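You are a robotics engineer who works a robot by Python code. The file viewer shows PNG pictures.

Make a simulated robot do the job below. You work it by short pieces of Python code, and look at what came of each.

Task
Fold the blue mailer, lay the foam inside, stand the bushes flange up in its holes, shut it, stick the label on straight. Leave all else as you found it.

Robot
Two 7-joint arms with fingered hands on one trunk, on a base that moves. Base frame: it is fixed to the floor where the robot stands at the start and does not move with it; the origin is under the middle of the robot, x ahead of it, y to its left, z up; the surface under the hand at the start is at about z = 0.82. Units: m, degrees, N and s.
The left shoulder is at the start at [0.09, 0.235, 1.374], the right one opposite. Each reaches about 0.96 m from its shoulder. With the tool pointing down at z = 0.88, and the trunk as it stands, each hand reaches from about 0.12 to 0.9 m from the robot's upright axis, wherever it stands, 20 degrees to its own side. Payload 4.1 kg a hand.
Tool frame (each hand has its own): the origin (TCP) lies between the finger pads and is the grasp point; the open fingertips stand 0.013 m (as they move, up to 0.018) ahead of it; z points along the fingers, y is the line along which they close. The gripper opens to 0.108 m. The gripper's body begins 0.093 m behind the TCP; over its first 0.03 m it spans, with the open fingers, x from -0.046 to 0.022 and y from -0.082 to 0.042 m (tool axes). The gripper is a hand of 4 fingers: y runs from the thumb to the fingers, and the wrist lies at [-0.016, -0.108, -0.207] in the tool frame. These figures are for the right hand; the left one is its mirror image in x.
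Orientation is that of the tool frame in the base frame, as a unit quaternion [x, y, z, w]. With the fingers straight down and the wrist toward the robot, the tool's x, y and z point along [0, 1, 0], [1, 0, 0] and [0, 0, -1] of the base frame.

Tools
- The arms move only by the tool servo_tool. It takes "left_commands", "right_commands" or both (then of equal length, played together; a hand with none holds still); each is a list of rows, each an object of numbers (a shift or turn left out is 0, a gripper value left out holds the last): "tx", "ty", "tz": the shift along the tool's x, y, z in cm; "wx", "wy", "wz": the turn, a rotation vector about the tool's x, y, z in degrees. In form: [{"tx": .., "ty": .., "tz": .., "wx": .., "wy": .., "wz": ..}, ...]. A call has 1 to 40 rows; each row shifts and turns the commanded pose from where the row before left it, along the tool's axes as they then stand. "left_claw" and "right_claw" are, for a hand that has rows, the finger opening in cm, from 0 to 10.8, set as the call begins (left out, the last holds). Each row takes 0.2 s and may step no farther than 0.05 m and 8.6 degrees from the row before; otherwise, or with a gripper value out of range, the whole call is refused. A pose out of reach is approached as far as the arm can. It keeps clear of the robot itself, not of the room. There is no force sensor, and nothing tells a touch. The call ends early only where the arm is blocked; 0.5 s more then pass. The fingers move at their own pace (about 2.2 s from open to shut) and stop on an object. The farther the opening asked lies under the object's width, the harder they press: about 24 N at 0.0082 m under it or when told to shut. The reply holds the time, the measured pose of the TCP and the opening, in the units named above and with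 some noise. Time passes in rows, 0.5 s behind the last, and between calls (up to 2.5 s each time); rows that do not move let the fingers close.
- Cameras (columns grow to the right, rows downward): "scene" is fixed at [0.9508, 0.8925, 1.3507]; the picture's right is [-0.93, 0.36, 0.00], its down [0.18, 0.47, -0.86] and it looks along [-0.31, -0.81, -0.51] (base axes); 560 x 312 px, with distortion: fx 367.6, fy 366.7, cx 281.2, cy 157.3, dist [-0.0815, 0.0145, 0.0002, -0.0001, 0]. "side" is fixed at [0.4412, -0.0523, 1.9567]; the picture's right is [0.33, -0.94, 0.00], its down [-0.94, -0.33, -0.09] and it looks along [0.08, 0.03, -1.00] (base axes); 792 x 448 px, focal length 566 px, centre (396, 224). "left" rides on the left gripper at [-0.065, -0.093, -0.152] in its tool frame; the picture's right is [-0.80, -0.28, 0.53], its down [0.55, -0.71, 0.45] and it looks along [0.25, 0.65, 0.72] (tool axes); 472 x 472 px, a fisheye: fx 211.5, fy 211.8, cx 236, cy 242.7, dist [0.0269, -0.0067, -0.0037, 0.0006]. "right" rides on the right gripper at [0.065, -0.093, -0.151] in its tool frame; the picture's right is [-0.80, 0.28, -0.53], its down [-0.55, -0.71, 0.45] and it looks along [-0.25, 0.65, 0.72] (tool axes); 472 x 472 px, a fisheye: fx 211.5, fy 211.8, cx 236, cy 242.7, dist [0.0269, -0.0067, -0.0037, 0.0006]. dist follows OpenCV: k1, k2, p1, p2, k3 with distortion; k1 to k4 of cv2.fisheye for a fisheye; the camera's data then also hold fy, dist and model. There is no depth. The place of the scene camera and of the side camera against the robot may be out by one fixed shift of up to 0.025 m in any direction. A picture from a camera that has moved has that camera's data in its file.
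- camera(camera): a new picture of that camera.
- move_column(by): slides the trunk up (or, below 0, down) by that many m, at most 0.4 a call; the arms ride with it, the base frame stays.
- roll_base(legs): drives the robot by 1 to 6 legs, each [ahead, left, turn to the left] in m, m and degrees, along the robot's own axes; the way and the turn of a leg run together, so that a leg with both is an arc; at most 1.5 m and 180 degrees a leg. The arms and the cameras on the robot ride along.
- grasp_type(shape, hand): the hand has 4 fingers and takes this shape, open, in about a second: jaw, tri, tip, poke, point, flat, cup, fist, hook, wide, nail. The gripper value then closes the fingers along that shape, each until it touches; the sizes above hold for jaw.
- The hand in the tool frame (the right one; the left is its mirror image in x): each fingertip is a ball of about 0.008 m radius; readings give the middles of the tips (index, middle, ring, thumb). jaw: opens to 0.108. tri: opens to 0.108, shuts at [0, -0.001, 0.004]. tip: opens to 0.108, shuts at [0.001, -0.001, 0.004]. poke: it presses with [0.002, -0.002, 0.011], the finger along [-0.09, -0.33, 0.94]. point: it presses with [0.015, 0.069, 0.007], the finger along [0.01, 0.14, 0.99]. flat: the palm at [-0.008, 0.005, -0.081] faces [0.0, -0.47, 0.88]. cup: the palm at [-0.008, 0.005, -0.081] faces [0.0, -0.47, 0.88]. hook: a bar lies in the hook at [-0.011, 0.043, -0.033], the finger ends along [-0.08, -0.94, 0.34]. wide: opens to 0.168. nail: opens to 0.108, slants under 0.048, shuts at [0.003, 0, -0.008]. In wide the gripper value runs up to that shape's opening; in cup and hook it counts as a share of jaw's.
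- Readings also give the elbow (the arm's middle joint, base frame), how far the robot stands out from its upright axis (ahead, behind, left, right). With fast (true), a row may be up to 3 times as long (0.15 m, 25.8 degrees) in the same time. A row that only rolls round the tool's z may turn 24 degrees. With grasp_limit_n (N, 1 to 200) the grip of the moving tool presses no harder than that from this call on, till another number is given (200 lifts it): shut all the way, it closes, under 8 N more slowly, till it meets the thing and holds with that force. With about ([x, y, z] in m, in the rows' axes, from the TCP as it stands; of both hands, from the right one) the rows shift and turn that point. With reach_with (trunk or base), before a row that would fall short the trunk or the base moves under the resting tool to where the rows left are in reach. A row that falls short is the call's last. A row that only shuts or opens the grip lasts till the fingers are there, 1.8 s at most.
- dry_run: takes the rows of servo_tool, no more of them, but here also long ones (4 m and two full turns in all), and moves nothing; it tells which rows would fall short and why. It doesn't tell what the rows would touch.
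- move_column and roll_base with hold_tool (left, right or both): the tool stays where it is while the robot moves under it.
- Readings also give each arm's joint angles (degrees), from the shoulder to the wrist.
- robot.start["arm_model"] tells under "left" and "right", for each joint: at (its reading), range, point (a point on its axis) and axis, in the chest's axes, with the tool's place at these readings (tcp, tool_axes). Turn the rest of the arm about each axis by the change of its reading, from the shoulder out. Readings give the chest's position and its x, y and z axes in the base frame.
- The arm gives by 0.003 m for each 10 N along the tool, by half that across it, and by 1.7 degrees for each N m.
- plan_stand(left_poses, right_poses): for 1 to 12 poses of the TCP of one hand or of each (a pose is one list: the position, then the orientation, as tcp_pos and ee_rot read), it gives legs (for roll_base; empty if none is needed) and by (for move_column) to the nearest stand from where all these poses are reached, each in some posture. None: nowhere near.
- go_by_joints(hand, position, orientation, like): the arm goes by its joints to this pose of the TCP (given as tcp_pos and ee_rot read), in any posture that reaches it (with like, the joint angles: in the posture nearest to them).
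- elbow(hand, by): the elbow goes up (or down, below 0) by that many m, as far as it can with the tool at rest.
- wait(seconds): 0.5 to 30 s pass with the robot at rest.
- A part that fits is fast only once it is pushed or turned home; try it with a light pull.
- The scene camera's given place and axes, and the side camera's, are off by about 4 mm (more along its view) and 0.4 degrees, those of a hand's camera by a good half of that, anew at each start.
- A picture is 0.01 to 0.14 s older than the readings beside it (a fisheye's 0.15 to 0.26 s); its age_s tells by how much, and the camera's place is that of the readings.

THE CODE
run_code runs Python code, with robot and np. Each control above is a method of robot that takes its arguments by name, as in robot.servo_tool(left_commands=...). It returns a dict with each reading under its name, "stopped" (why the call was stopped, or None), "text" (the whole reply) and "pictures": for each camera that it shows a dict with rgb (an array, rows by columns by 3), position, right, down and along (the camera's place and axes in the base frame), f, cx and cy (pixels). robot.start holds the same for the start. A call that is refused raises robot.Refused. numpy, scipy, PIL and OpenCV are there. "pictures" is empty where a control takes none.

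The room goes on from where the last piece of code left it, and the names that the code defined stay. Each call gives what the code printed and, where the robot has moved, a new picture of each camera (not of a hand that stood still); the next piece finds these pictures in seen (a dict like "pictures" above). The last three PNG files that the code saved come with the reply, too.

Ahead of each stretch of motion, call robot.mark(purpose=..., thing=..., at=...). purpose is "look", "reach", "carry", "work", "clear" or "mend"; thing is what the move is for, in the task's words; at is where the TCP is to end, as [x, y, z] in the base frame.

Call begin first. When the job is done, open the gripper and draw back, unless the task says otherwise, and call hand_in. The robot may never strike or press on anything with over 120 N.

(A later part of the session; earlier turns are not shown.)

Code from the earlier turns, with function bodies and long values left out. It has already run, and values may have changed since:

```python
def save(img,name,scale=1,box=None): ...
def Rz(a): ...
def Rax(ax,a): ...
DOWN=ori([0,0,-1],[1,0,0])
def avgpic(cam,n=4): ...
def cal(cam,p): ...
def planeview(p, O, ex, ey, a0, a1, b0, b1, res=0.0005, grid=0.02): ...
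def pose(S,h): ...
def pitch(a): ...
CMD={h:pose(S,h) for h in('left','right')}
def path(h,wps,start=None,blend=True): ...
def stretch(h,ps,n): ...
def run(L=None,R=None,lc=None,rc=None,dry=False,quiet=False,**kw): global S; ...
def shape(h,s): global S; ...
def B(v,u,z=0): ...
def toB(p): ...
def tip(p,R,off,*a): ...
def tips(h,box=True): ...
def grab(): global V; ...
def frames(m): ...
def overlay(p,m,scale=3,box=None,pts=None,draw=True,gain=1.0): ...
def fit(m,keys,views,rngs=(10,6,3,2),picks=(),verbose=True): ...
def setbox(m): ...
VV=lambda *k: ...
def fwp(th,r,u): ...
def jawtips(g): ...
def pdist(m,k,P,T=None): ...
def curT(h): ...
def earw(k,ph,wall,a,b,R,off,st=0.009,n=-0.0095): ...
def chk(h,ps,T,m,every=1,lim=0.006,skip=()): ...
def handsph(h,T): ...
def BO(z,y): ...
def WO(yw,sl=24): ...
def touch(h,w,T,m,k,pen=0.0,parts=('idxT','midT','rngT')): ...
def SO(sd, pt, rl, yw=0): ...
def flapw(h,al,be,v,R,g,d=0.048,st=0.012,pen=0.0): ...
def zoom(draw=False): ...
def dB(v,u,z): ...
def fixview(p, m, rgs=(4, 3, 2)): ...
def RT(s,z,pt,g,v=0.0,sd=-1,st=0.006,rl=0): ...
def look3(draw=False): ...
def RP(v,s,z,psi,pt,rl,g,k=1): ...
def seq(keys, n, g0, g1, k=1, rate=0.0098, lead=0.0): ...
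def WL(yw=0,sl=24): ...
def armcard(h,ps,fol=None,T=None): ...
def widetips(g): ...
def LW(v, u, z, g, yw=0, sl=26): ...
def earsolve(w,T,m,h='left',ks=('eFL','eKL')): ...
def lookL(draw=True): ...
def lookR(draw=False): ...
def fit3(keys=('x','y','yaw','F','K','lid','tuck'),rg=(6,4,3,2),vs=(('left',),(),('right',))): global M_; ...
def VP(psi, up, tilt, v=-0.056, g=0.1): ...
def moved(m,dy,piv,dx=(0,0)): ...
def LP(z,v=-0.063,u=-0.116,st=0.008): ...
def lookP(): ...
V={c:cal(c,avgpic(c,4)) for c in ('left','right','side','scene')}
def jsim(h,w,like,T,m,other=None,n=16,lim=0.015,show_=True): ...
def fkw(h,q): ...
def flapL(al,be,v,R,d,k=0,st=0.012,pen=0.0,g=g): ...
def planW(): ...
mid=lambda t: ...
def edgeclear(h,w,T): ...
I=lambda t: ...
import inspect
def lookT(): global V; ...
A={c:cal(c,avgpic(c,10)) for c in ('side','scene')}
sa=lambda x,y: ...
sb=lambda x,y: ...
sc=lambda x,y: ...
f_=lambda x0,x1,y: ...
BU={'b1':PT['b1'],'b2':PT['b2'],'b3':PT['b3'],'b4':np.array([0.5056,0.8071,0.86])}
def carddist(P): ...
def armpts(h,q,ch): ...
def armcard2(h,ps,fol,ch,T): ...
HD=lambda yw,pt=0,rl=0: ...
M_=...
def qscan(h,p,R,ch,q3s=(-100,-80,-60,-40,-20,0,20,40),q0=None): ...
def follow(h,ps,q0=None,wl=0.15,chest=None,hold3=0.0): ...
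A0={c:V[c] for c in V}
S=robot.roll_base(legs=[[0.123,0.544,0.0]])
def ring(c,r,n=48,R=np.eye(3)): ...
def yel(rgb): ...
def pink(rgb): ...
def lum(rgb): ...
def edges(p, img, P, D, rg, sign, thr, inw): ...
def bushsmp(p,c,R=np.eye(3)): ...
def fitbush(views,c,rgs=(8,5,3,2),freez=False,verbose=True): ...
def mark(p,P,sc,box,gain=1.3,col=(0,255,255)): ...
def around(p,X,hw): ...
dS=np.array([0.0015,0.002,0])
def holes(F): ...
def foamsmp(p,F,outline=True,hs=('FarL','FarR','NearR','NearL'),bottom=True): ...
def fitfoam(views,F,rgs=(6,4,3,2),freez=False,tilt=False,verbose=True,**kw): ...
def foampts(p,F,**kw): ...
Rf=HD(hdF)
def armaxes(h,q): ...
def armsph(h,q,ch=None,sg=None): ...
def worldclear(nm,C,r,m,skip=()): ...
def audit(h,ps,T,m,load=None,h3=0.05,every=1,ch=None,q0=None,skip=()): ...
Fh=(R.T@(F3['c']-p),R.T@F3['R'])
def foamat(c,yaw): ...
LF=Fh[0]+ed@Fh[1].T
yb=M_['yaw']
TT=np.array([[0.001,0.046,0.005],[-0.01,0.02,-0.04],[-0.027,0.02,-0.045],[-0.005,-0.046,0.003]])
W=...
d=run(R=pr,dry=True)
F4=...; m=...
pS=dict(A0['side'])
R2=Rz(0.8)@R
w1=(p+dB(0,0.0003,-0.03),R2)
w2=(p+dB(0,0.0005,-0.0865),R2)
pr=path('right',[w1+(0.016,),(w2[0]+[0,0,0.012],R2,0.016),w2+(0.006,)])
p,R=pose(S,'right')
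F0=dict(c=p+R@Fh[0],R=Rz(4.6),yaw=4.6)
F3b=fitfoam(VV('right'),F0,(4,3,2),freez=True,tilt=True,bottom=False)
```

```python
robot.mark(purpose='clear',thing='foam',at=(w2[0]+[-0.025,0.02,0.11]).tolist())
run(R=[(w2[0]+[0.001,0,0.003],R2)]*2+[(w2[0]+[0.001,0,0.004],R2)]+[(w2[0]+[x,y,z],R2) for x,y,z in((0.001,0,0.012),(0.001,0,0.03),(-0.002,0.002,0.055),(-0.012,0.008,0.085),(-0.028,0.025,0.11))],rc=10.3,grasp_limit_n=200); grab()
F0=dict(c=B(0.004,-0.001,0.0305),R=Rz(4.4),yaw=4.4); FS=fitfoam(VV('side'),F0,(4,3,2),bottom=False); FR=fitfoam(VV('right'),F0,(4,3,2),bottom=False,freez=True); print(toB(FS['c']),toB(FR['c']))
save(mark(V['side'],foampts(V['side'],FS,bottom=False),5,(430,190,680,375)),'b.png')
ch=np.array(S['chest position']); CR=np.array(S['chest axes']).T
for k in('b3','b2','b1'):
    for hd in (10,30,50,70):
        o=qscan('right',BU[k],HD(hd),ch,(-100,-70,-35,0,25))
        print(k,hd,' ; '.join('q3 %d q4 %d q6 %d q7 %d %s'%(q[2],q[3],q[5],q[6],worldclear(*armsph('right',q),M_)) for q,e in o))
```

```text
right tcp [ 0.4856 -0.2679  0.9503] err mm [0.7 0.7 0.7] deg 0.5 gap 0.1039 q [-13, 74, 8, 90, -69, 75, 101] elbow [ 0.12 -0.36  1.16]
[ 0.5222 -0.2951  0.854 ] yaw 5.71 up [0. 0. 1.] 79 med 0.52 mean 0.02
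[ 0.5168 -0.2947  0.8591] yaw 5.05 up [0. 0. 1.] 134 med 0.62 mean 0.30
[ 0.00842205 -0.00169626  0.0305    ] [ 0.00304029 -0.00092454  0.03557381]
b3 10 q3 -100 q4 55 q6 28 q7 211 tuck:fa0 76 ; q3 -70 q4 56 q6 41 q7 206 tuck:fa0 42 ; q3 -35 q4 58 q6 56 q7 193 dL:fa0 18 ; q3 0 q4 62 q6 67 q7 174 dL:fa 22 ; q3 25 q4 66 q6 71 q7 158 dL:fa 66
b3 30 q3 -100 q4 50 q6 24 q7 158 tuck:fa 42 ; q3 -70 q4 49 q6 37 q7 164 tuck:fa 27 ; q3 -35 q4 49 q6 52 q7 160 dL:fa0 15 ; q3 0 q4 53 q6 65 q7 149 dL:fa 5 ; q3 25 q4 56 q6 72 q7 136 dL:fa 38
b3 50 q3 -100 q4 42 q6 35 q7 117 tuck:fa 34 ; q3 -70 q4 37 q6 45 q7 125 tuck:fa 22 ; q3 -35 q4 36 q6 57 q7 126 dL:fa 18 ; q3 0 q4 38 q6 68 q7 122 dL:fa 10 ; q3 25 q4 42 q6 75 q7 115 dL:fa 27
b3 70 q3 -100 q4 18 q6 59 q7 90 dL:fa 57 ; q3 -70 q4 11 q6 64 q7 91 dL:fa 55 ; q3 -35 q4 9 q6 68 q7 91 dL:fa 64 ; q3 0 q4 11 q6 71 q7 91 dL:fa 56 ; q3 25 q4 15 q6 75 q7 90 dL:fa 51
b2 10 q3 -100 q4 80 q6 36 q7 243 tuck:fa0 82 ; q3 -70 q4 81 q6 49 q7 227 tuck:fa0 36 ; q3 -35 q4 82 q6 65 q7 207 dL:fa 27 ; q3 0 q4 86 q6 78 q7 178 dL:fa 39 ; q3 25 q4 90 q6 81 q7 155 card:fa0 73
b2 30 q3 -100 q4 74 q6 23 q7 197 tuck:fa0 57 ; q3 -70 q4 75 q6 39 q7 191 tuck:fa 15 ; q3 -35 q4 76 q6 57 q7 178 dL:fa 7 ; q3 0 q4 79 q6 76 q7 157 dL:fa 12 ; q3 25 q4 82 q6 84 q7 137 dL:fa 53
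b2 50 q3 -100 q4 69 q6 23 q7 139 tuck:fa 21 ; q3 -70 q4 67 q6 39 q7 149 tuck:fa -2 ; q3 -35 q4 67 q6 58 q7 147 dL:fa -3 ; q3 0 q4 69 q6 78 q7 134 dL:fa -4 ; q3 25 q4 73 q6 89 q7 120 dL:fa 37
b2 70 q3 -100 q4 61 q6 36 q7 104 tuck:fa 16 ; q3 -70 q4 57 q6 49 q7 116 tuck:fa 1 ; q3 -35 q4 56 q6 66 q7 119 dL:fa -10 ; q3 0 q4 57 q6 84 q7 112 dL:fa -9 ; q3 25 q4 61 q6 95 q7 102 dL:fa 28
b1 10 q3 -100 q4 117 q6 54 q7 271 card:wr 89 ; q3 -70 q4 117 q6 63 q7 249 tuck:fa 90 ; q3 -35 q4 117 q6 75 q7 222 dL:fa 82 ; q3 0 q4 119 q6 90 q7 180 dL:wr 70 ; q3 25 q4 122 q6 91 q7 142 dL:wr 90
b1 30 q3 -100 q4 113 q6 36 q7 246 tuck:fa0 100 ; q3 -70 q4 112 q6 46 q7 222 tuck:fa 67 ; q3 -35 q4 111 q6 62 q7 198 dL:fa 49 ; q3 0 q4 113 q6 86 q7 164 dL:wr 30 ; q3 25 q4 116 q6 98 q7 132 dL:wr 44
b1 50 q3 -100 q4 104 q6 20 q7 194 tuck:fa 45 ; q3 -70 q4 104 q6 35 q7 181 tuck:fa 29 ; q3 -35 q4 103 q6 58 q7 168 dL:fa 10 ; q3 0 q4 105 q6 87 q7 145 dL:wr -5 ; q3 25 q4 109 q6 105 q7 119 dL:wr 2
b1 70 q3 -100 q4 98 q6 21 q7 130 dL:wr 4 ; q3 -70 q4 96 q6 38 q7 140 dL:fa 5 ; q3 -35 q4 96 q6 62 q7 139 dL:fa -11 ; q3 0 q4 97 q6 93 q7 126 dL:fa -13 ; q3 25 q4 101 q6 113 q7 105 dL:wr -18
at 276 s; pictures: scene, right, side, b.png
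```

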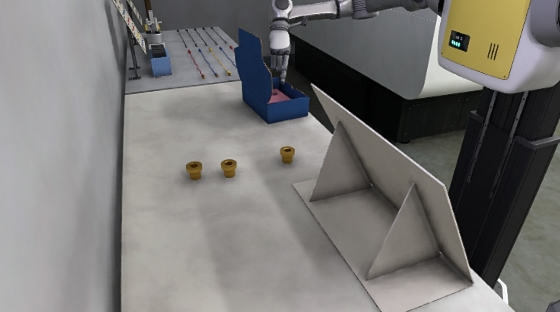

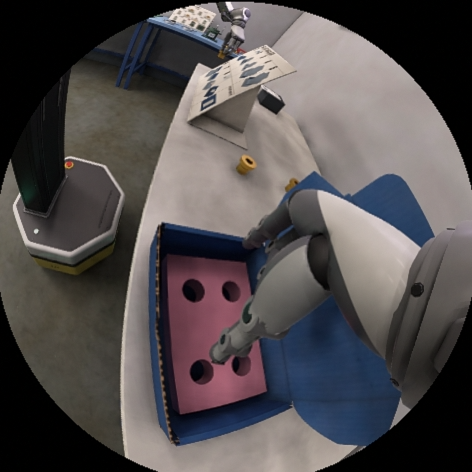

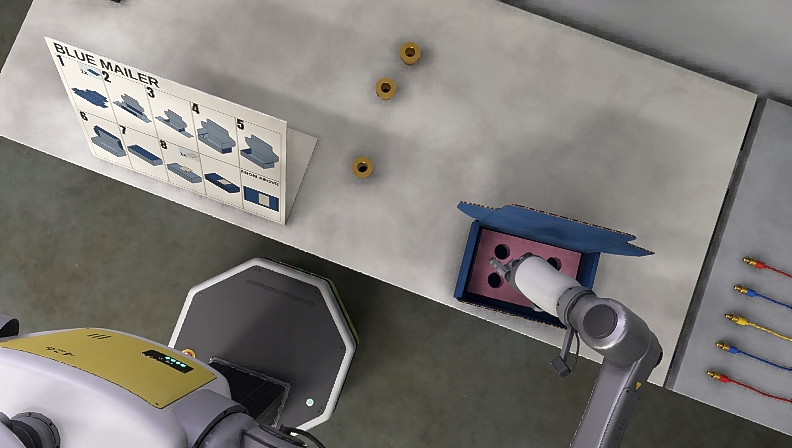

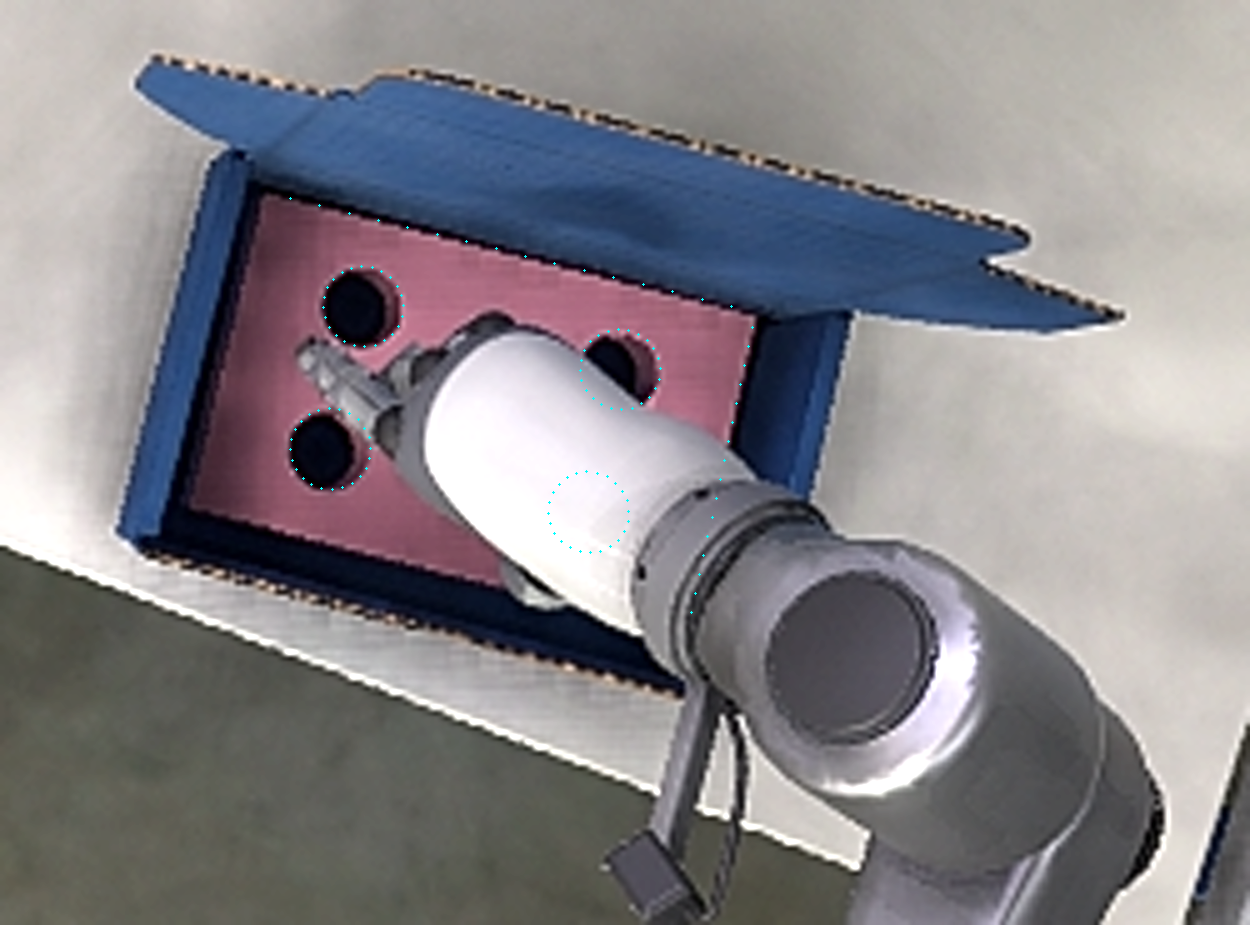

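```python
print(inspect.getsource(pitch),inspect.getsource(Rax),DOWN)
def tritips(g): 
    T=jawtips(g); T[2]=[-0.027,0.005,-0.05]; return T
HL=holes(FS)
def minclear(h,w,T,m):
    nm,C,r=handsph(h,T); P=C@w[1].T+w[0]; Fr=frames(m); best=(9,'')
    for k in ('F','K','lid','tuck','iL','tL','iR','tR','dL','dR'):
        d=pdist(m,k,P,Fr)-r-0.0012; i=d.argmin(); best=min(best,(d[i],k+':'+nm[i]))
    return best
for h,sg in(('right',1),('left',-1)):
    for k,c in HL.items():
        out=[]
        for hd in range(15,120,10):
            for rl in(0,6,12,18):
                R=HD(sg*hd+4.6,0,0); R=Rax(R[:,1],sg*rl)@R; w=tip(c+[0,0,0.007],R,np.array([0,-0.001,0.004]))
                b=minclear(h,w,tritips(0.044),M_); out.append((round(b[0]*1e3),hd,rl,b[1]))
        print(h,k,[max(o for o in out if o[2]==rl) for rl in(0,6,12,18)])
R=HD(65); R2=Rax(R[:,1],12)@R; print(R2[:,2])
```

```text
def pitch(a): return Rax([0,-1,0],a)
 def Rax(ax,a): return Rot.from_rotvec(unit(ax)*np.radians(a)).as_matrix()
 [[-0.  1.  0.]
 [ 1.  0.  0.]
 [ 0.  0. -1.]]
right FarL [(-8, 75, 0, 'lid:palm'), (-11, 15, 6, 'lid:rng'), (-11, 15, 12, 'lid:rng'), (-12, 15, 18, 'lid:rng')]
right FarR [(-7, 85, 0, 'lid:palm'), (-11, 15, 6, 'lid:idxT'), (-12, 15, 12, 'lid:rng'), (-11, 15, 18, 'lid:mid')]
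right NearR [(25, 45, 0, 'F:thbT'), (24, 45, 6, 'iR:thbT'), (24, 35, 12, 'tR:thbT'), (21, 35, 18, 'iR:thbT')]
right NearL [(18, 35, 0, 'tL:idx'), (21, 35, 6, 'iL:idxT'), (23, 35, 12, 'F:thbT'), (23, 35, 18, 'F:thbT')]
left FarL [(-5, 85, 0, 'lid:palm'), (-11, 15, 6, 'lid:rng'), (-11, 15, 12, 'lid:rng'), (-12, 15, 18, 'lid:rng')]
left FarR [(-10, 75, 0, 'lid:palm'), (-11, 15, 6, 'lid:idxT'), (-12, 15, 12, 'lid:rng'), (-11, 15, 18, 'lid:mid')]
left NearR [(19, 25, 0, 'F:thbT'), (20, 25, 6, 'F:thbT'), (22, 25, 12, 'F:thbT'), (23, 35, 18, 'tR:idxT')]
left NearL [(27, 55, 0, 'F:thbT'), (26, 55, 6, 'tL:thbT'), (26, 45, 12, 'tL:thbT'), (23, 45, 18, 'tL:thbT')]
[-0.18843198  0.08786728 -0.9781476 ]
at 276 s; pictures: none, as the robot has not moved
```

```python
def HR(h,hd,rl):
    sg=1 if h=='right' else -1; R=HD(hd); return Rax(R[:,1],-sg*rl)@R
for h,sg in(('right',1),('left',-1)):
    for k,c in HL.items():
        out=[]
        for hd in range(15,120,10):
            for rl in(0,6,10,14):
                R=HR(h,sg*hd+4.6,rl); w=tip(c+[0,0,0.007],R,np.array([0,-0.001,0.004]))
                b=minclear(h,w,tritips(0.044),M_); out.append((round(b[0]*1e3),hd,rl,b[1]))
        print(h,k,[max(o for o in out if o[2]==rl) for rl in(0,6,10,14)]); 
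        if h=='right' or k[-1]=='L': print('      ',[(o[1],o[0]) for o in out if o[2]==10])
for k in('b3','b2','b1'):
    for hd in (20,30,40):
        o=qscan('right',BU[k],HR('right',hd,10),ch,(-15,10,25,40))
        print(k,hd,' ; '.join('q3 %d q4 %d q5 %d q7 %d %s'%(q[2],q[3],q[4],q[6],worldclear(*armsph('right',q),M_)) for q,e in o), worldclear(*(lambda n,C,r:(n,C@HR('right',hd,10).T+BU[k],r))(*handsph('right',tritips(0.07))),M_))
```

```text
right FarL [(-8, 75, 0, 'lid:palm'), (2, 75, 6, 'lid:palm'), (2, 75, 10, 'tL:idx'), (0, 75, 14, 'tL:idx')]
       [(15, -10), (25, -11), (35, -11), (45, -11), (55, -5), (65, 2), (75, 2), (85, 0), (95, -1), (105, -16), (115, -35)]
right FarR [(-7, 85, 0, 'lid:palm'), (3, 95, 6, 'dR:flange'), (14, 95, 10, 'dR:flange'), (19, 95, 14, 'tR:thbT')]
       [(15, -11), (25, -11), (35, -11), (45, -11), (55, -7), (65, 1), (75, 7), (85, 10), (95, 14), (105, 2), (115, -10)]
right NearR [(25, 45, 0, 'F:thbT'), (26, 55, 6, 'F:thbT'), (24, 65, 10, 'iR:thbT'), (25, 65, 14, 'iR:thbT')]
       [(15, 16), (25, 16), (35, 18), (45, 20), (55, 23), (65, 24), (75, 21), (85, 19), (95, 18), (105, 17), (115, 11)]
right NearL [(18, 35, 0, 'tL:idx'), (16, 25, 6, 'F:thbT'), (15, 25, 10, 'F:thbT'), (13, 25, 14, 'F:thbT')]
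       [(15, 14), (25, 15), (35, 11), (45, 7), (55, 4), (65, 2), (75, 2), (85, 1), (95, 0), (105, 1), (115, 3)]
left FarL [(-5, 85, 0, 'lid:palm'), (5, 95, 6, 'dL:flange'), (16, 95, 10, 'dL:flange'), (21, 95, 14, 'tL:thbT')]
       [(15, -10), (25, -11), (35, -11), (45, -11), (55, -5), (65, 3), (75, 9), (85, 12), (95, 16), (105, 4), (115, -8)]
left FarR [(-10, 75, 0, 'lid:palm'), (0, 75, 6, 'lid:palm'), (0, 75, 10, 'iR:midT'), (-1, 75, 14, 'iR:idx')]
left NearR [(19, 25, 0, 'F:thbT'), (16, 25, 6, 'iR:idx'), (16, 15, 10, 'F:thbT'), (15, 15, 14, 'F:thbT')]
left NearL [(27, 55, 0, 'F:thbT'), (27, 65, 6, 'iL:thbT'), (26, 75, 10, 'iL:thbT'), (26, 75, 14, 'iL:thbT')]
       [(15, 14), (25, 15), (35, 16), (45, 18), (55, 21), (65, 25), (75, 26), (85, 24), (95, 23), (105, 16), (115, 9)]
b3 20 q3 -15 q4 62 q5 -153 q7 172 dL:fa 22 ; q3 10 q4 65 q5 -171 q7 156 dL:fa 51 ; q3 25 q4 68 q5 -181 q7 145 card:fa0 77 ; q3 40 q4 70 q5 -190 q7 134 card:fa0 46 card:wrist 151
b3 30 q3 -15 q4 59 q5 -144 q7 158 dL:fa 9 ; q3 10 q4 62 q5 -162 q7 144 dL:fa 37 ; q3 25 q4 65 q5 -173 q7 134 dL:fa 59 ; q3 40 q4 67 q5 -183 q7 124 card:fa0 64 card:cam 159
b3 40 q3 -15 q4 55 q5 -135 q7 144 dL:fa 4 ; q3 10 q4 58 q5 -154 q7 132 dL:fa 23 ; q3 25 q4 60 q5 -165 q7 124 dL:fa 48 ; q3 40 q4 63 q5 -176 q7 115 dL:fa 72 card:cam 169
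b2 20 q3 -15 q4 86 q5 -158 q7 179 dL:fa 31 ; q3 10 q4 89 q5 -175 q7 155 dL:fa 72 ; q3 25 q4 91 q5 -185 q7 141 card:fa0 58 ; q3 40 q4 93 q5 -193 q7 128 card:fa0 35 card:cam 77
b2 30 q3 -15 q4 83 q5 -150 q7 168 dL:fa 14 ; q3 10 q4 86 q5 -167 q7 146 dL:fa 59 ; q3 25 q4 89 q5 -177 q7 132 card:fa0 73 ; q3 40 q4 91 q5 -186 q7 119 card:fa0 43 card:cam 84
b2 40 q3 -15 q4 80 q5 -141 q7 156 dL:fa 1 ; q3 10 q4 83 q5 -159 q7 136 dL:fa 37 ; q3 25 q4 85 q5 -170 q7 123 dL:fa 62 ; q3 40 q4 88 q5 -180 q7 111 card:fa0 52 card:cam 98
b1 20 q3 -15 q4 119 q5 -160 q7 187 oL:fa0 85 ; q3 10 q4 122 q5 -176 q7 148 dL:wr 92 ; q3 25 q4 124 q5 -185 q7 126 card:wr 101 ; q3 40 q4 125 q5 -190 q7 111 card:wr 100 card:cam 61
b1 30 q3 -15 q4 117 q5 -152 q7 178 dL:wr 73 ; q3 10 q4 119 q5 -167 q7 142 dL:wr 69 ; q3 25 q4 121 q5 -177 q7 121 dL:wr 87 ; q3 40 q4 123 q5 -184 q7 105 dL:wr 106 card:cam 82
b1 40 q3 -15 q4 114 q5 -143 q7 168 dL:wr 51 ; q3 10 q4 116 q5 -158 q7 136 dL:wr 47 ; q3 25 q4 119 q5 -170 q7 116 dL:wr 65 ; q3 40 q4 121 q5 -178 q7 99 dL:wr 85 card:palm 89
at 276 s; pictures: none, as the robot has not moved
```

```python
st=(np.array([0.7910,0.2621,0.9197]),Rf); prold=path('right',W,start=st)
for wl_ in (0,0.05,0.15,0.4):
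    print(wl_,follow('right',prold,q0=[56,23,-38,63,-116,63,156],wl=wl_)[-1],'actual [-6,72,2,80,-70,77,96]')
offB=np.array([0.0,-0.0015,0.004])
def bushgrip(h,c,hd,rl): return tip(np.array([c[0],c[1],0.8558]),HR(h,hd,rl),offB*[1 if h=='right' else -1,1,1])
wg=bushgrip('right',BU['b1'],35,12)
W1=[(np.array([0.47,-0.12,0.955]),HR('right',55,4),0.048),(np.array([0.53,0.03,0.945]),HR('right',40,10),0.045),(wg[0]+[-0.003,0,0.04],wg[1],0.035)]
pr=path('right',W1)
for h3 in(0,0.3): fo=audit('right',pr+[wg],tritips(0.07),M_,h3=h3); print()
```

```text
0 ([-4, 71, 3, 79, -71, 79, 96], 4, 0.0) actual [-6,72,2,80,-70,77,96]
0.05 ([-4, 71, 2, 79, -71, 79, 96], 4, 0.0) actual [-6,72,2,80,-70,77,96]
0.15 ([-5, 72, 1, 79, -69, 77, 96], 4, 0.0) actual [-6,72,2,80,-70,77,96]
0.4 ([-5, 80, -10, 80, -58, 69, 91], 4, 0.0) actual [-6,72,2,80,-70,77,96]
0 [ 0.48  -0.223  0.951] [-16, 74, 8, 98, -72, 69, 110] e0 | tuck:wr 120 | tL:idxT 45
1 [ 0.476 -0.176  0.953] [-17, 74, 8, 107, -77, 62, 121] e0 | tuck:wr 120 | F:thbT 55
2 [ 0.471 -0.13   0.955] [-17, 74, 6, 116, -85, 57, 134] e0 | tuck:wr 121 | oL:thbT 52
3 [ 0.482 -0.089  0.953] [-10, 72, 1, 121, -96, 57, 149] e0 | tuck:wr 104 | dL:palm 64
4 [ 0.499 -0.049  0.95 ] [-1, 66, -3, 126, -108, 64, 163] e0 | tuck:wr 90 | dL:palm 76
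5 [ 0.515 -0.008  0.948] [5, 52, -2, 129, -121, 78, 169] e0 | tuck:wr 92 | dL:palm 102
6 [0.531 0.031 0.944] [9, 36, -1, 132, -134, 91, 169] e0 | tuck:wr 116 | card:idx 97
7 [0.557 0.047 0.929] [11, 31, -2, 128, -141, 92, 167] e0 | oL:fa0 103 | card:idx 89
8 [0.583 0.062 0.915] [12, 26, -4, 125, -147, 91, 165] e0 | oL:fa0 97 | card:palm 77
9 [0.609 0.078 0.9  ] [14, 22, -5, 120, -153, 90, 164] e0 | dL:wr 85 | card:palm 74
10 [0.612 0.078 0.86 ] [10, 20, -6, 117, -155, 84, 160] e0 | dL:wr 62 | card:palm 85

0 [ 0.48  -0.223  0.951] [-16, 74, 8, 98, -72, 68, 110] e0 | tuck:wr 120 | tL:idxT 45
1 [ 0.476 -0.176  0.953] [-17, 74, 8, 107, -77, 62, 121] e0 | tuck:wr 120 | F:thbT 55
2 [ 0.471 -0.13   0.955] [-16, 72, 8, 116, -86, 60, 134] e0 | tuck:wr 120 | oL:thbT 52
3 [ 0.482 -0.089  0.953] [-9, 63, 7, 122, -99, 67, 147] e0 | tuck:wr 105 | dL:palm 64
4 [ 0.499 -0.049  0.95 ] [-2, 52, 7, 126, -112, 78, 156] e0 | tuck:wr 94 | dL:palm 76
5 [ 0.515 -0.008  0.948] [4, 39, 7, 130, -125, 90, 160] e0 | tuck:wr 98 | dL:palm 102
6 [0.531 0.031 0.944] [7, 25, 7, 132, -139, 99, 159] e0 | tuck:wr 113 | card:idx 97
7 [0.557 0.047 0.929] [9, 17, 7, 129, -147, 100, 153] e0 | tuck:wr 108 | card:idx 89
8 [0.583 0.062 0.915] [10, 10, 7, 126, -155, 99, 149] e0 | dL:wr 95 | card:palm 77
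9 [0.609 0.078 0.9  ] [11, 6, 6, 122, -161, 96, 147] e0 | dL:wr 84 | card:palm 74
10 [0.612 0.078 0.86 ] [8, 7, 4, 118, -161, 88, 146] e0 | dL:wr 62 | card:palm 85
at 276 s; pictures: none, as the robot has not moved
```

```python
def audit(h,ps,T,m,load=None,h3=0.0,every=1,ch=None,q0=None,skip=(),brief=False):
    fo=follow(h,ps,hold3=h3,chest=ch,q0=q0); nm,C,r=handsph(h,T); rows=[]
    for i,(w,o) in enumerate(zip(ps,fo)):
        a=[worldclear(*armsph(h,o[0],ch),m),worldclear(nm,C@w[1].T+w[0],r,m,skip)]
        if load is not None: a.append(worldclear(['load']*len(load),load@w[1].T+w[0],np.zeros(len(load)),m,skip))
        rows.append(a)
        if not brief and (i%every==0 or i==len(ps)-1): print(i,np.round(w[0],3),o[0],'e%.0f |'%o[2],' | '.join(a))
    Q=np.array([o[0] for o in fo])
    if brief: print(len(ps),'rows; end',fo[-1][0],'q5',Q[:,4].min(),'q6',Q[:,5].min(),Q[:,5].max(),'q7',Q[:,6].min(),Q[:,6].max(),'step',max(o[1] for o in fo),'err',max(o[2] for o in fo),[min((int(a[j].split()[-1]),a[j].split()[0],i) for i,a in enumerate(rows)) for j in range(len(rows[0]))])
    return fo
wg=bushgrip('right',BU['b1'],42,12)
W1=[(np.array([0.475,-0.10,0.955]),HR('right',68,4),0.048),(np.array([0.535,0.025,0.94]),HR('right',56,10),0.045),(wg[0]+[-0.003,0,0.035],wg[1],0.035)]
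pr=path('right',W1); fo=audit('right',pr+[wg],tritips(0.07),M_,brief=True); d=run(R=pr,dry=True)
if 'every row' in d['text']:
    robot.mark(purpose='reach',thing='bush',at=wg[0].tolist())
    shape('right','tri'); run(R=pr,rc=6.5); grab(); V['side']=cal('side',avgpic('side',6))
    c=fitbush([V['right']],BU['b1'],(6,4,3,2)); print(BU['b1'],S['right_fingertips'])
    FS=fitfoam(VV('side'),FS,(3,2),bottom=False); print(toB(FS['c'])); m=fit(M_,['x','y','yaw','F','K','lid','tuck'],VV('side','scene'),(4,3,2))
    save(mark(V['right'],bushsmp(V['right'],c)[0],6,(160,220,300,380)),'a.png'); save(mark(V['side'],foampts(V['side'],FS,bottom=False),5,(430,190,680,375)),'b.png')
```

```text
11 rows; end [13, 29, -12, 114, -145, 78, 162] q5 -145 q6 61 82 q7 106 167 step 13 err 0.1 [(47, 'dL:wr', 10), (45, 'tL:idxT', 0)]
every row is in reach
right fingertips at the last pose, as now bent (base frame): [[0.653, 0.116, 0.891], [0.605, 0.077, 0.947], [0.613, 0.062, 0.959], [0.57, 0.033, 0.894]]
right tri 0.1035 [[0.0094, 0.06, 0.004], [-0.0103, 0.0545, 0.0047], [-0.0272, -0.008, -0.0595], [-0.0066, -0.0604, 0.0016]]
right tcp [0.6114 0.079  0.8954] err mm [3.  0.5 0.7] deg 0.3 gap 0.0645 q [18, 34, -14, 118, -142, 82, 169] elbow [ 0.29 -0.19  0.96]
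[0.6129 0.0821 0.8614] [58] med 0.50 mean 0.53
[0.61079617 0.07682831 0.86142035] [[0.0094, 0.0406, 0.0043], [-0.0089, 0.0396, 0.0042], [-0.0272, -0.008, -0.0595], [-0.0039, -0.0411, 0.0031]]
[ 0.5214 -0.2952  0.854 ] yaw 5.26 up [0. 0. 1.] 128 med 0.36 mean -0.14
[ 0.00761968 -0.00177153  0.0305    ]
{'x': 0.5138, 'y': -0.2943, 'yaw': 4.7, 'F': 89.9, 'K': 85.5, 'lid': 2.7, 'tuck': 1.7} n [305, 229] med 0.52
at 280 s; pictures: scene, right, side, a.png, b.png
```

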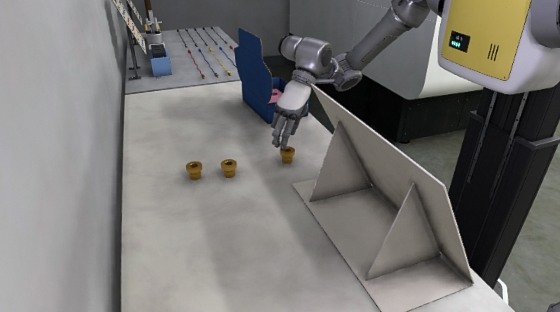

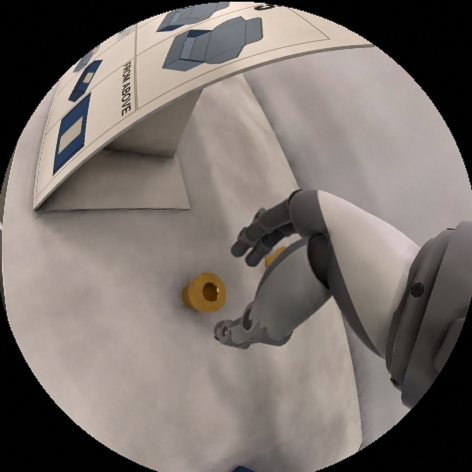

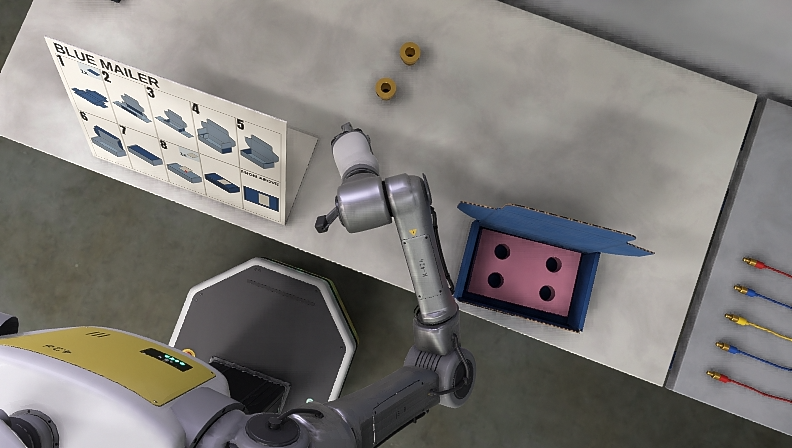

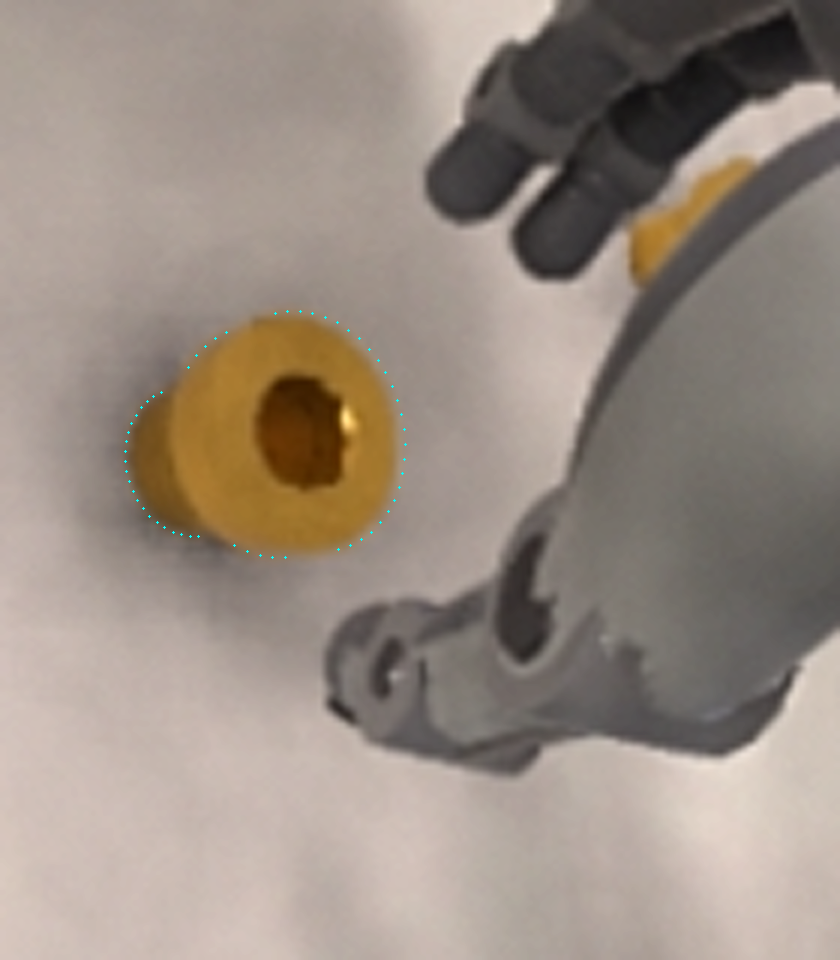

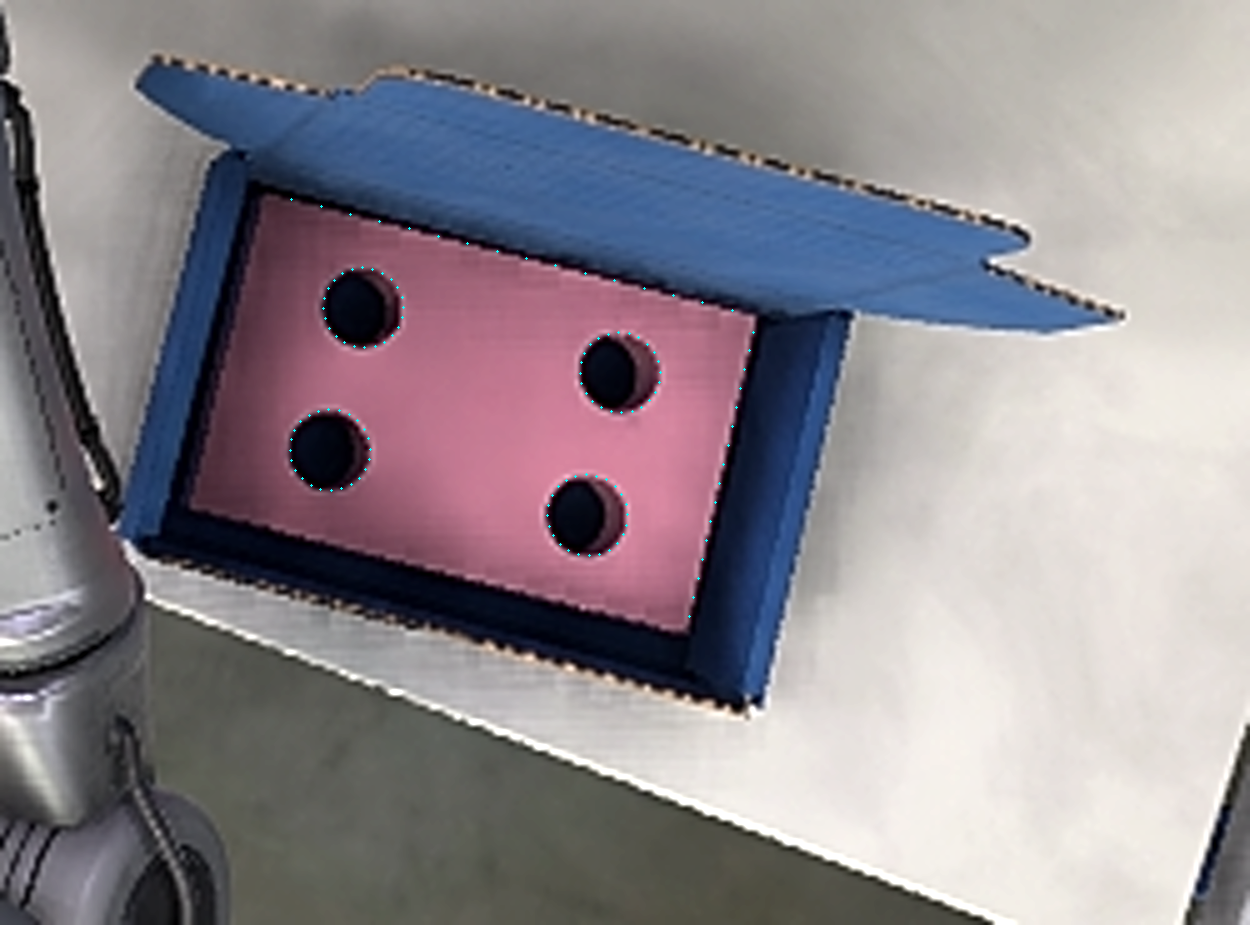

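```python
CARD=[cal('right',avgpic('right',8))]; V['right']=CARD[0]
for RF,RB in((0.0200,0.0140),(0.0203,0.0143)):
    c=fitbush([V['right']],c,(3,2)); cz=fitbush([V['right']],c,(3,2),freez=True); fitbush([A['side'],A['scene']],BU['b2']-dS,(3,2),freez=True)
RF,RB=0.0201,0.0141; c=fitbush([V['right']],c,(3,2))
def err(h): return pose(S,h)[0]-CMD[h][0]
wg=bushgrip('right',c,42,12); wg=(wg[0]-0.7*err('right')*[1,1,0],wg[1])
pr=path('right',[(wg[0]+[0,0,0.018],wg[1],0.02),wg+(0.01,)])
robot.mark(purpose='reach',thing='bush',at=wg[0].tolist())
run(R=pr); run(R=[wg]*4,rc=0.0,grasp_limit_n=13); print(S['right_fingertips'],tips('right',False))
if 0.028<S['right_finger_gap']<0.046:
    robot.mark(purpose='carry',thing='bush',at=(wg[0]+[-0.02,-0.01,0.07]).tolist())
    run(R=[(wg[0]+d,wg[1]) for d in np.array([(0,0,0.006),(0,0,0.02),(-0.005,-0.002,0.042),(-0.02,-0.01,0.068)])]); print(S['right_fingertips'])
grab(); save(overlay(V['right'],M_,6,(160,220,300,380),draw=False,gain=1.3),'a.png'); save(overlay(V['scene'],M_,10,(250,90,330,175),draw=False,gain=1.3),'b.png')
```

```text
[0.6124 0.0821 0.8614] [58] med 0.24 mean 0.03
[0.613  0.0821 0.8608] [58] med 0.25 mean -0.03
[0.778  0.0856 0.8609] [40, 58] med 0.38 mean 0.10
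[0.6125 0.0821 0.8614] [58] med 0.37 mean 0.26
[0.6145 0.082  0.8586] [58] med 0.14 mean -0.03
[0.7779 0.0857 0.861 ] [40, 58] med 0.37 mean 0.21
[0.6125 0.0821 0.8614] [58] med 0.26 mean 0.11
right tcp [0.6132 0.0833 0.8614] err mm [ 2.3 -0.1  1.7] deg 0.1 gap 0.0645 q [13, 27, -11, 115, -147, 80, 161] elbow [ 0.26 -0.15  0.93]
right tcp [0.6112 0.0818 0.8618] err mm [ 0.3 -1.6  2.1] deg 0.2 gap 0.0334 q [13, 27, -11, 115, -147, 80, 161] elbow [ 0.26 -0.15  0.93]
[[0.0095, 0.0185, 0.0037], [-0.0095, 0.0181, 0.003], [-0.0268, -0.0044, -0.0713], [-0.003, -0.0317, 0.0029]] [[0.6193 0.1005 0.8561]
 [0.6313 0.0865 0.8608]
 [0.6155 0.0706 0.9371]
 [0.59   0.058  0.8597]]
right tcp [0.5919 0.074  0.9272] err mm [ 1.   0.6 -0.5] deg 0.3 gap 0.0109 q [16, 29, -7, 124, -143, 91, 165] elbow [ 0.28 -0.16  0.95]
[[0.0095, 0.0096, 0.0043], [-0.009, 0.0089, 0.0047], [-0.027, -0.0083, -0.0605], [-0.0004, -0.0184, 0.0035]]
at 286 s; pictures: scene, right, side, a.png, b.png
```

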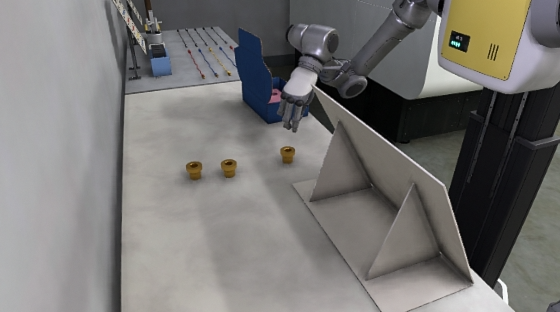

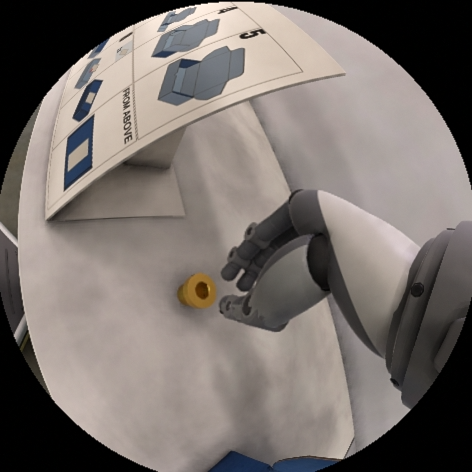

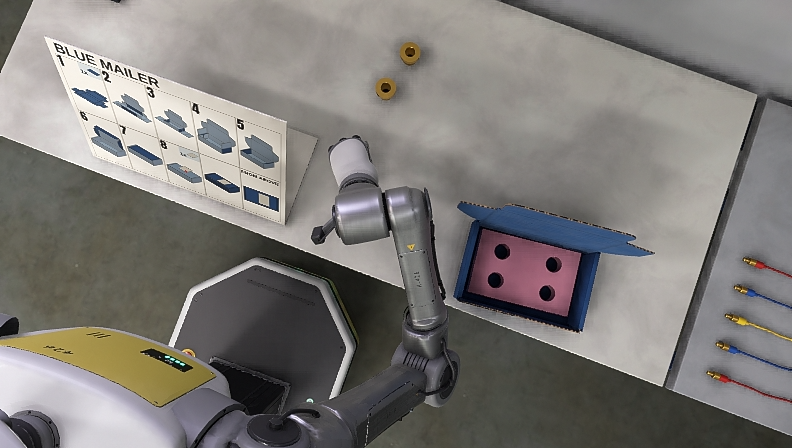

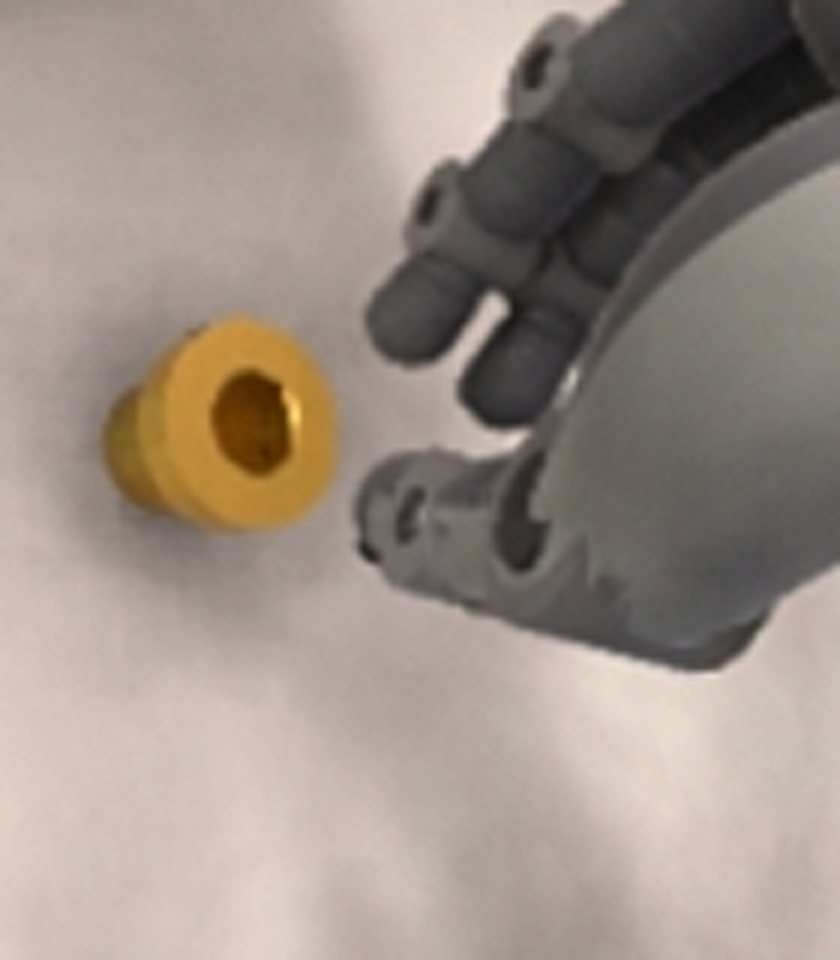

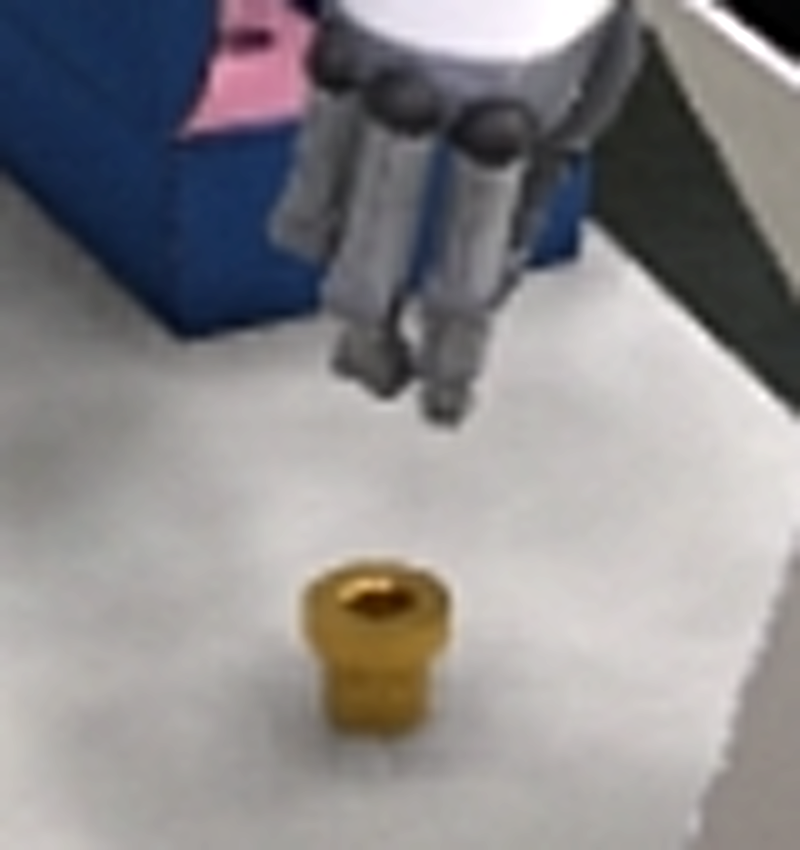

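```python
print(S['left_finger_gap'])
cs=fitbush([V['scene']],BU['b1'],(4,3,2)); c2=fitbush([V['right']],c,(6,4,3,2)); print(c)
def bushgrip(h,c,hd,rl,z=0.8520): return tip(np.array([c[0],c[1],z]),HR(h,hd,rl),np.array([0.0,-0.001,0.004])*[1 if h=='right' else -1,1,1])
wg=bushgrip('right',c2,42,11); wg=(wg[0]-[0.0015,0,0.001],wg[1])
pr=stretch('right',path('right',[(wg[0]+[-0.002,0,0.025],wg[1],0.01)]),6); pr+=path('right',[wg+(0.009,)],start=pr[-1])
robot.mark(purpose='mend',thing='bush',at=wg[0].tolist())
run(R=pr,rc=6.2); grab(); c3=fitbush([V['right']],c2,(4,3,2)); p,R=pose(S,'right'); print('bush in tool',np.round(R.T@(c3-[0,0,0.006]-p),4),tips('right',False))
save(overlay(V['right'],M_,6,(160,220,300,380),draw=False,gain=1.3),'a.png'); save(overlay(V['scene'],M_,10,(250,100,330,175),draw=False,gain=1.3),'b.png')
```

```text
0.0331
[0.6104 0.0773 0.8614] [57] med 0.44 mean 0.37
[0.6067 0.0785 0.8614] [57] med 0.19 mean 0.01
[0.61248067 0.08213928 0.86142035]
right tcp [0.6064 0.0792 0.855 ] err mm [ 1.  -0.5  0.1] deg 0.3 gap 0.0593 q [11, 26, -10, 116, -146, 80, 160] elbow [ 0.25 -0.15  0.93]
[0.6056 0.0777 0.8614] [58] med 0.47 mean 0.46
bush in tool [-0.0006 -0.0016 -0.0003] [[0.6285 0.1115 0.8487]
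 [0.6409 0.0969 0.853 ]
 [0.61   0.0628 0.9196]
 [0.5819 0.0507 0.8528]]
at 288 s; pictures: scene, right, side, a.png, b.png
```

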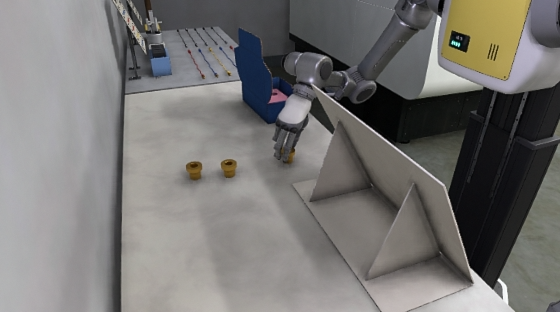

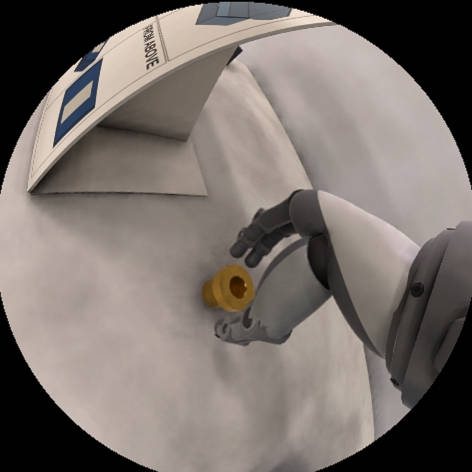

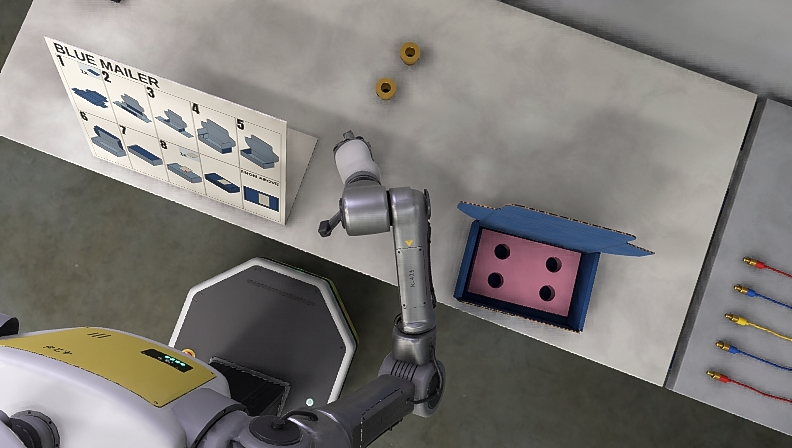

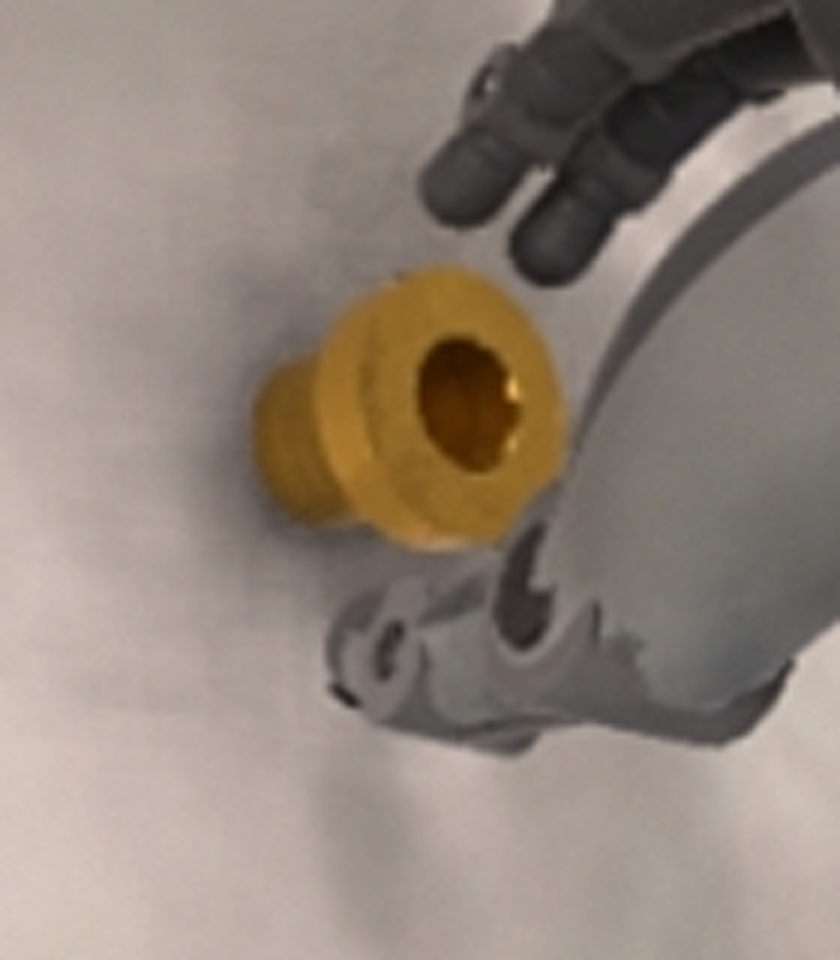

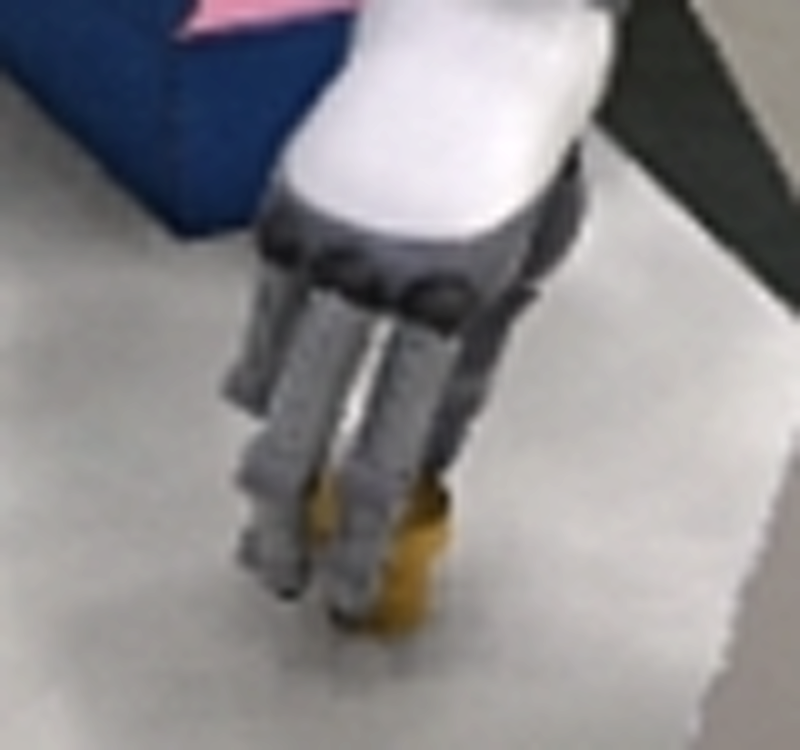

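```python
cz=fitbush([V['right']],c3,(3,2),freez=True); print('bush in tool',np.round(R.T@(cz-[0,0,0.006]-p),4))
w=(wg[0]+[0,-0.001,0],wg[1]); run(R=[w]*4,rc=0.0,grasp_limit_n=13); print(S['right_fingertips'])
if 0.028<S['right_finger_gap']<0.046:
    robot.mark(purpose='carry',thing='bush',at=(w[0]+[-0.005,-0.002,0.042]).tolist())
    run(R=[(w[0]+d,wg[1]) for d in np.array([(0,0,0.006),(0,0,0.02),(-0.005,-0.002,0.042)])]); print(S['right_fingertips'])
grab(); save(overlay(V['right'],M_,6,(160,220,300,380),draw=False,gain=1.3),'a.png'); save(overlay(V['scene'],M_,10,(250,100,330,175),draw=False,gain=1.3),'b.png')
```

```text
[0.6084 0.0777 0.8583] [58] med 0.23 mean -0.00
bush in tool [-0.0019  0.0005  0.0031]
right tcp [0.6055 0.0785 0.8569] err mm [ 0.1 -0.2  2. ] deg 0.4 gap 0.0351 q [11, 26, -10, 116, -146, 80, 160] elbow [ 0.25 -0.15  0.93]
[[0.0093, 0.0238, 0.0036], [-0.0103, 0.0255, 0.0044], [-0.0263, -0.0074, -0.0679], [-0.0011, -0.0263, 0.0038]]
right tcp [0.6026 0.0756 0.8977] err mm [ 2.2 -1.1  0.8] deg 0.3 gap 0.0341 q [14, 28, -8, 120, -144, 86, 162] elbow [ 0.27 -0.16  0.94]
[[0.0098, 0.0239, 0.0041], [-0.0103, 0.0255, 0.0044], [-0.0272, -0.0036, -0.0713], [-0.0011, -0.0263, 0.0038]]
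at 292 s; pictures: scene, right, side, a.png, b.png
```

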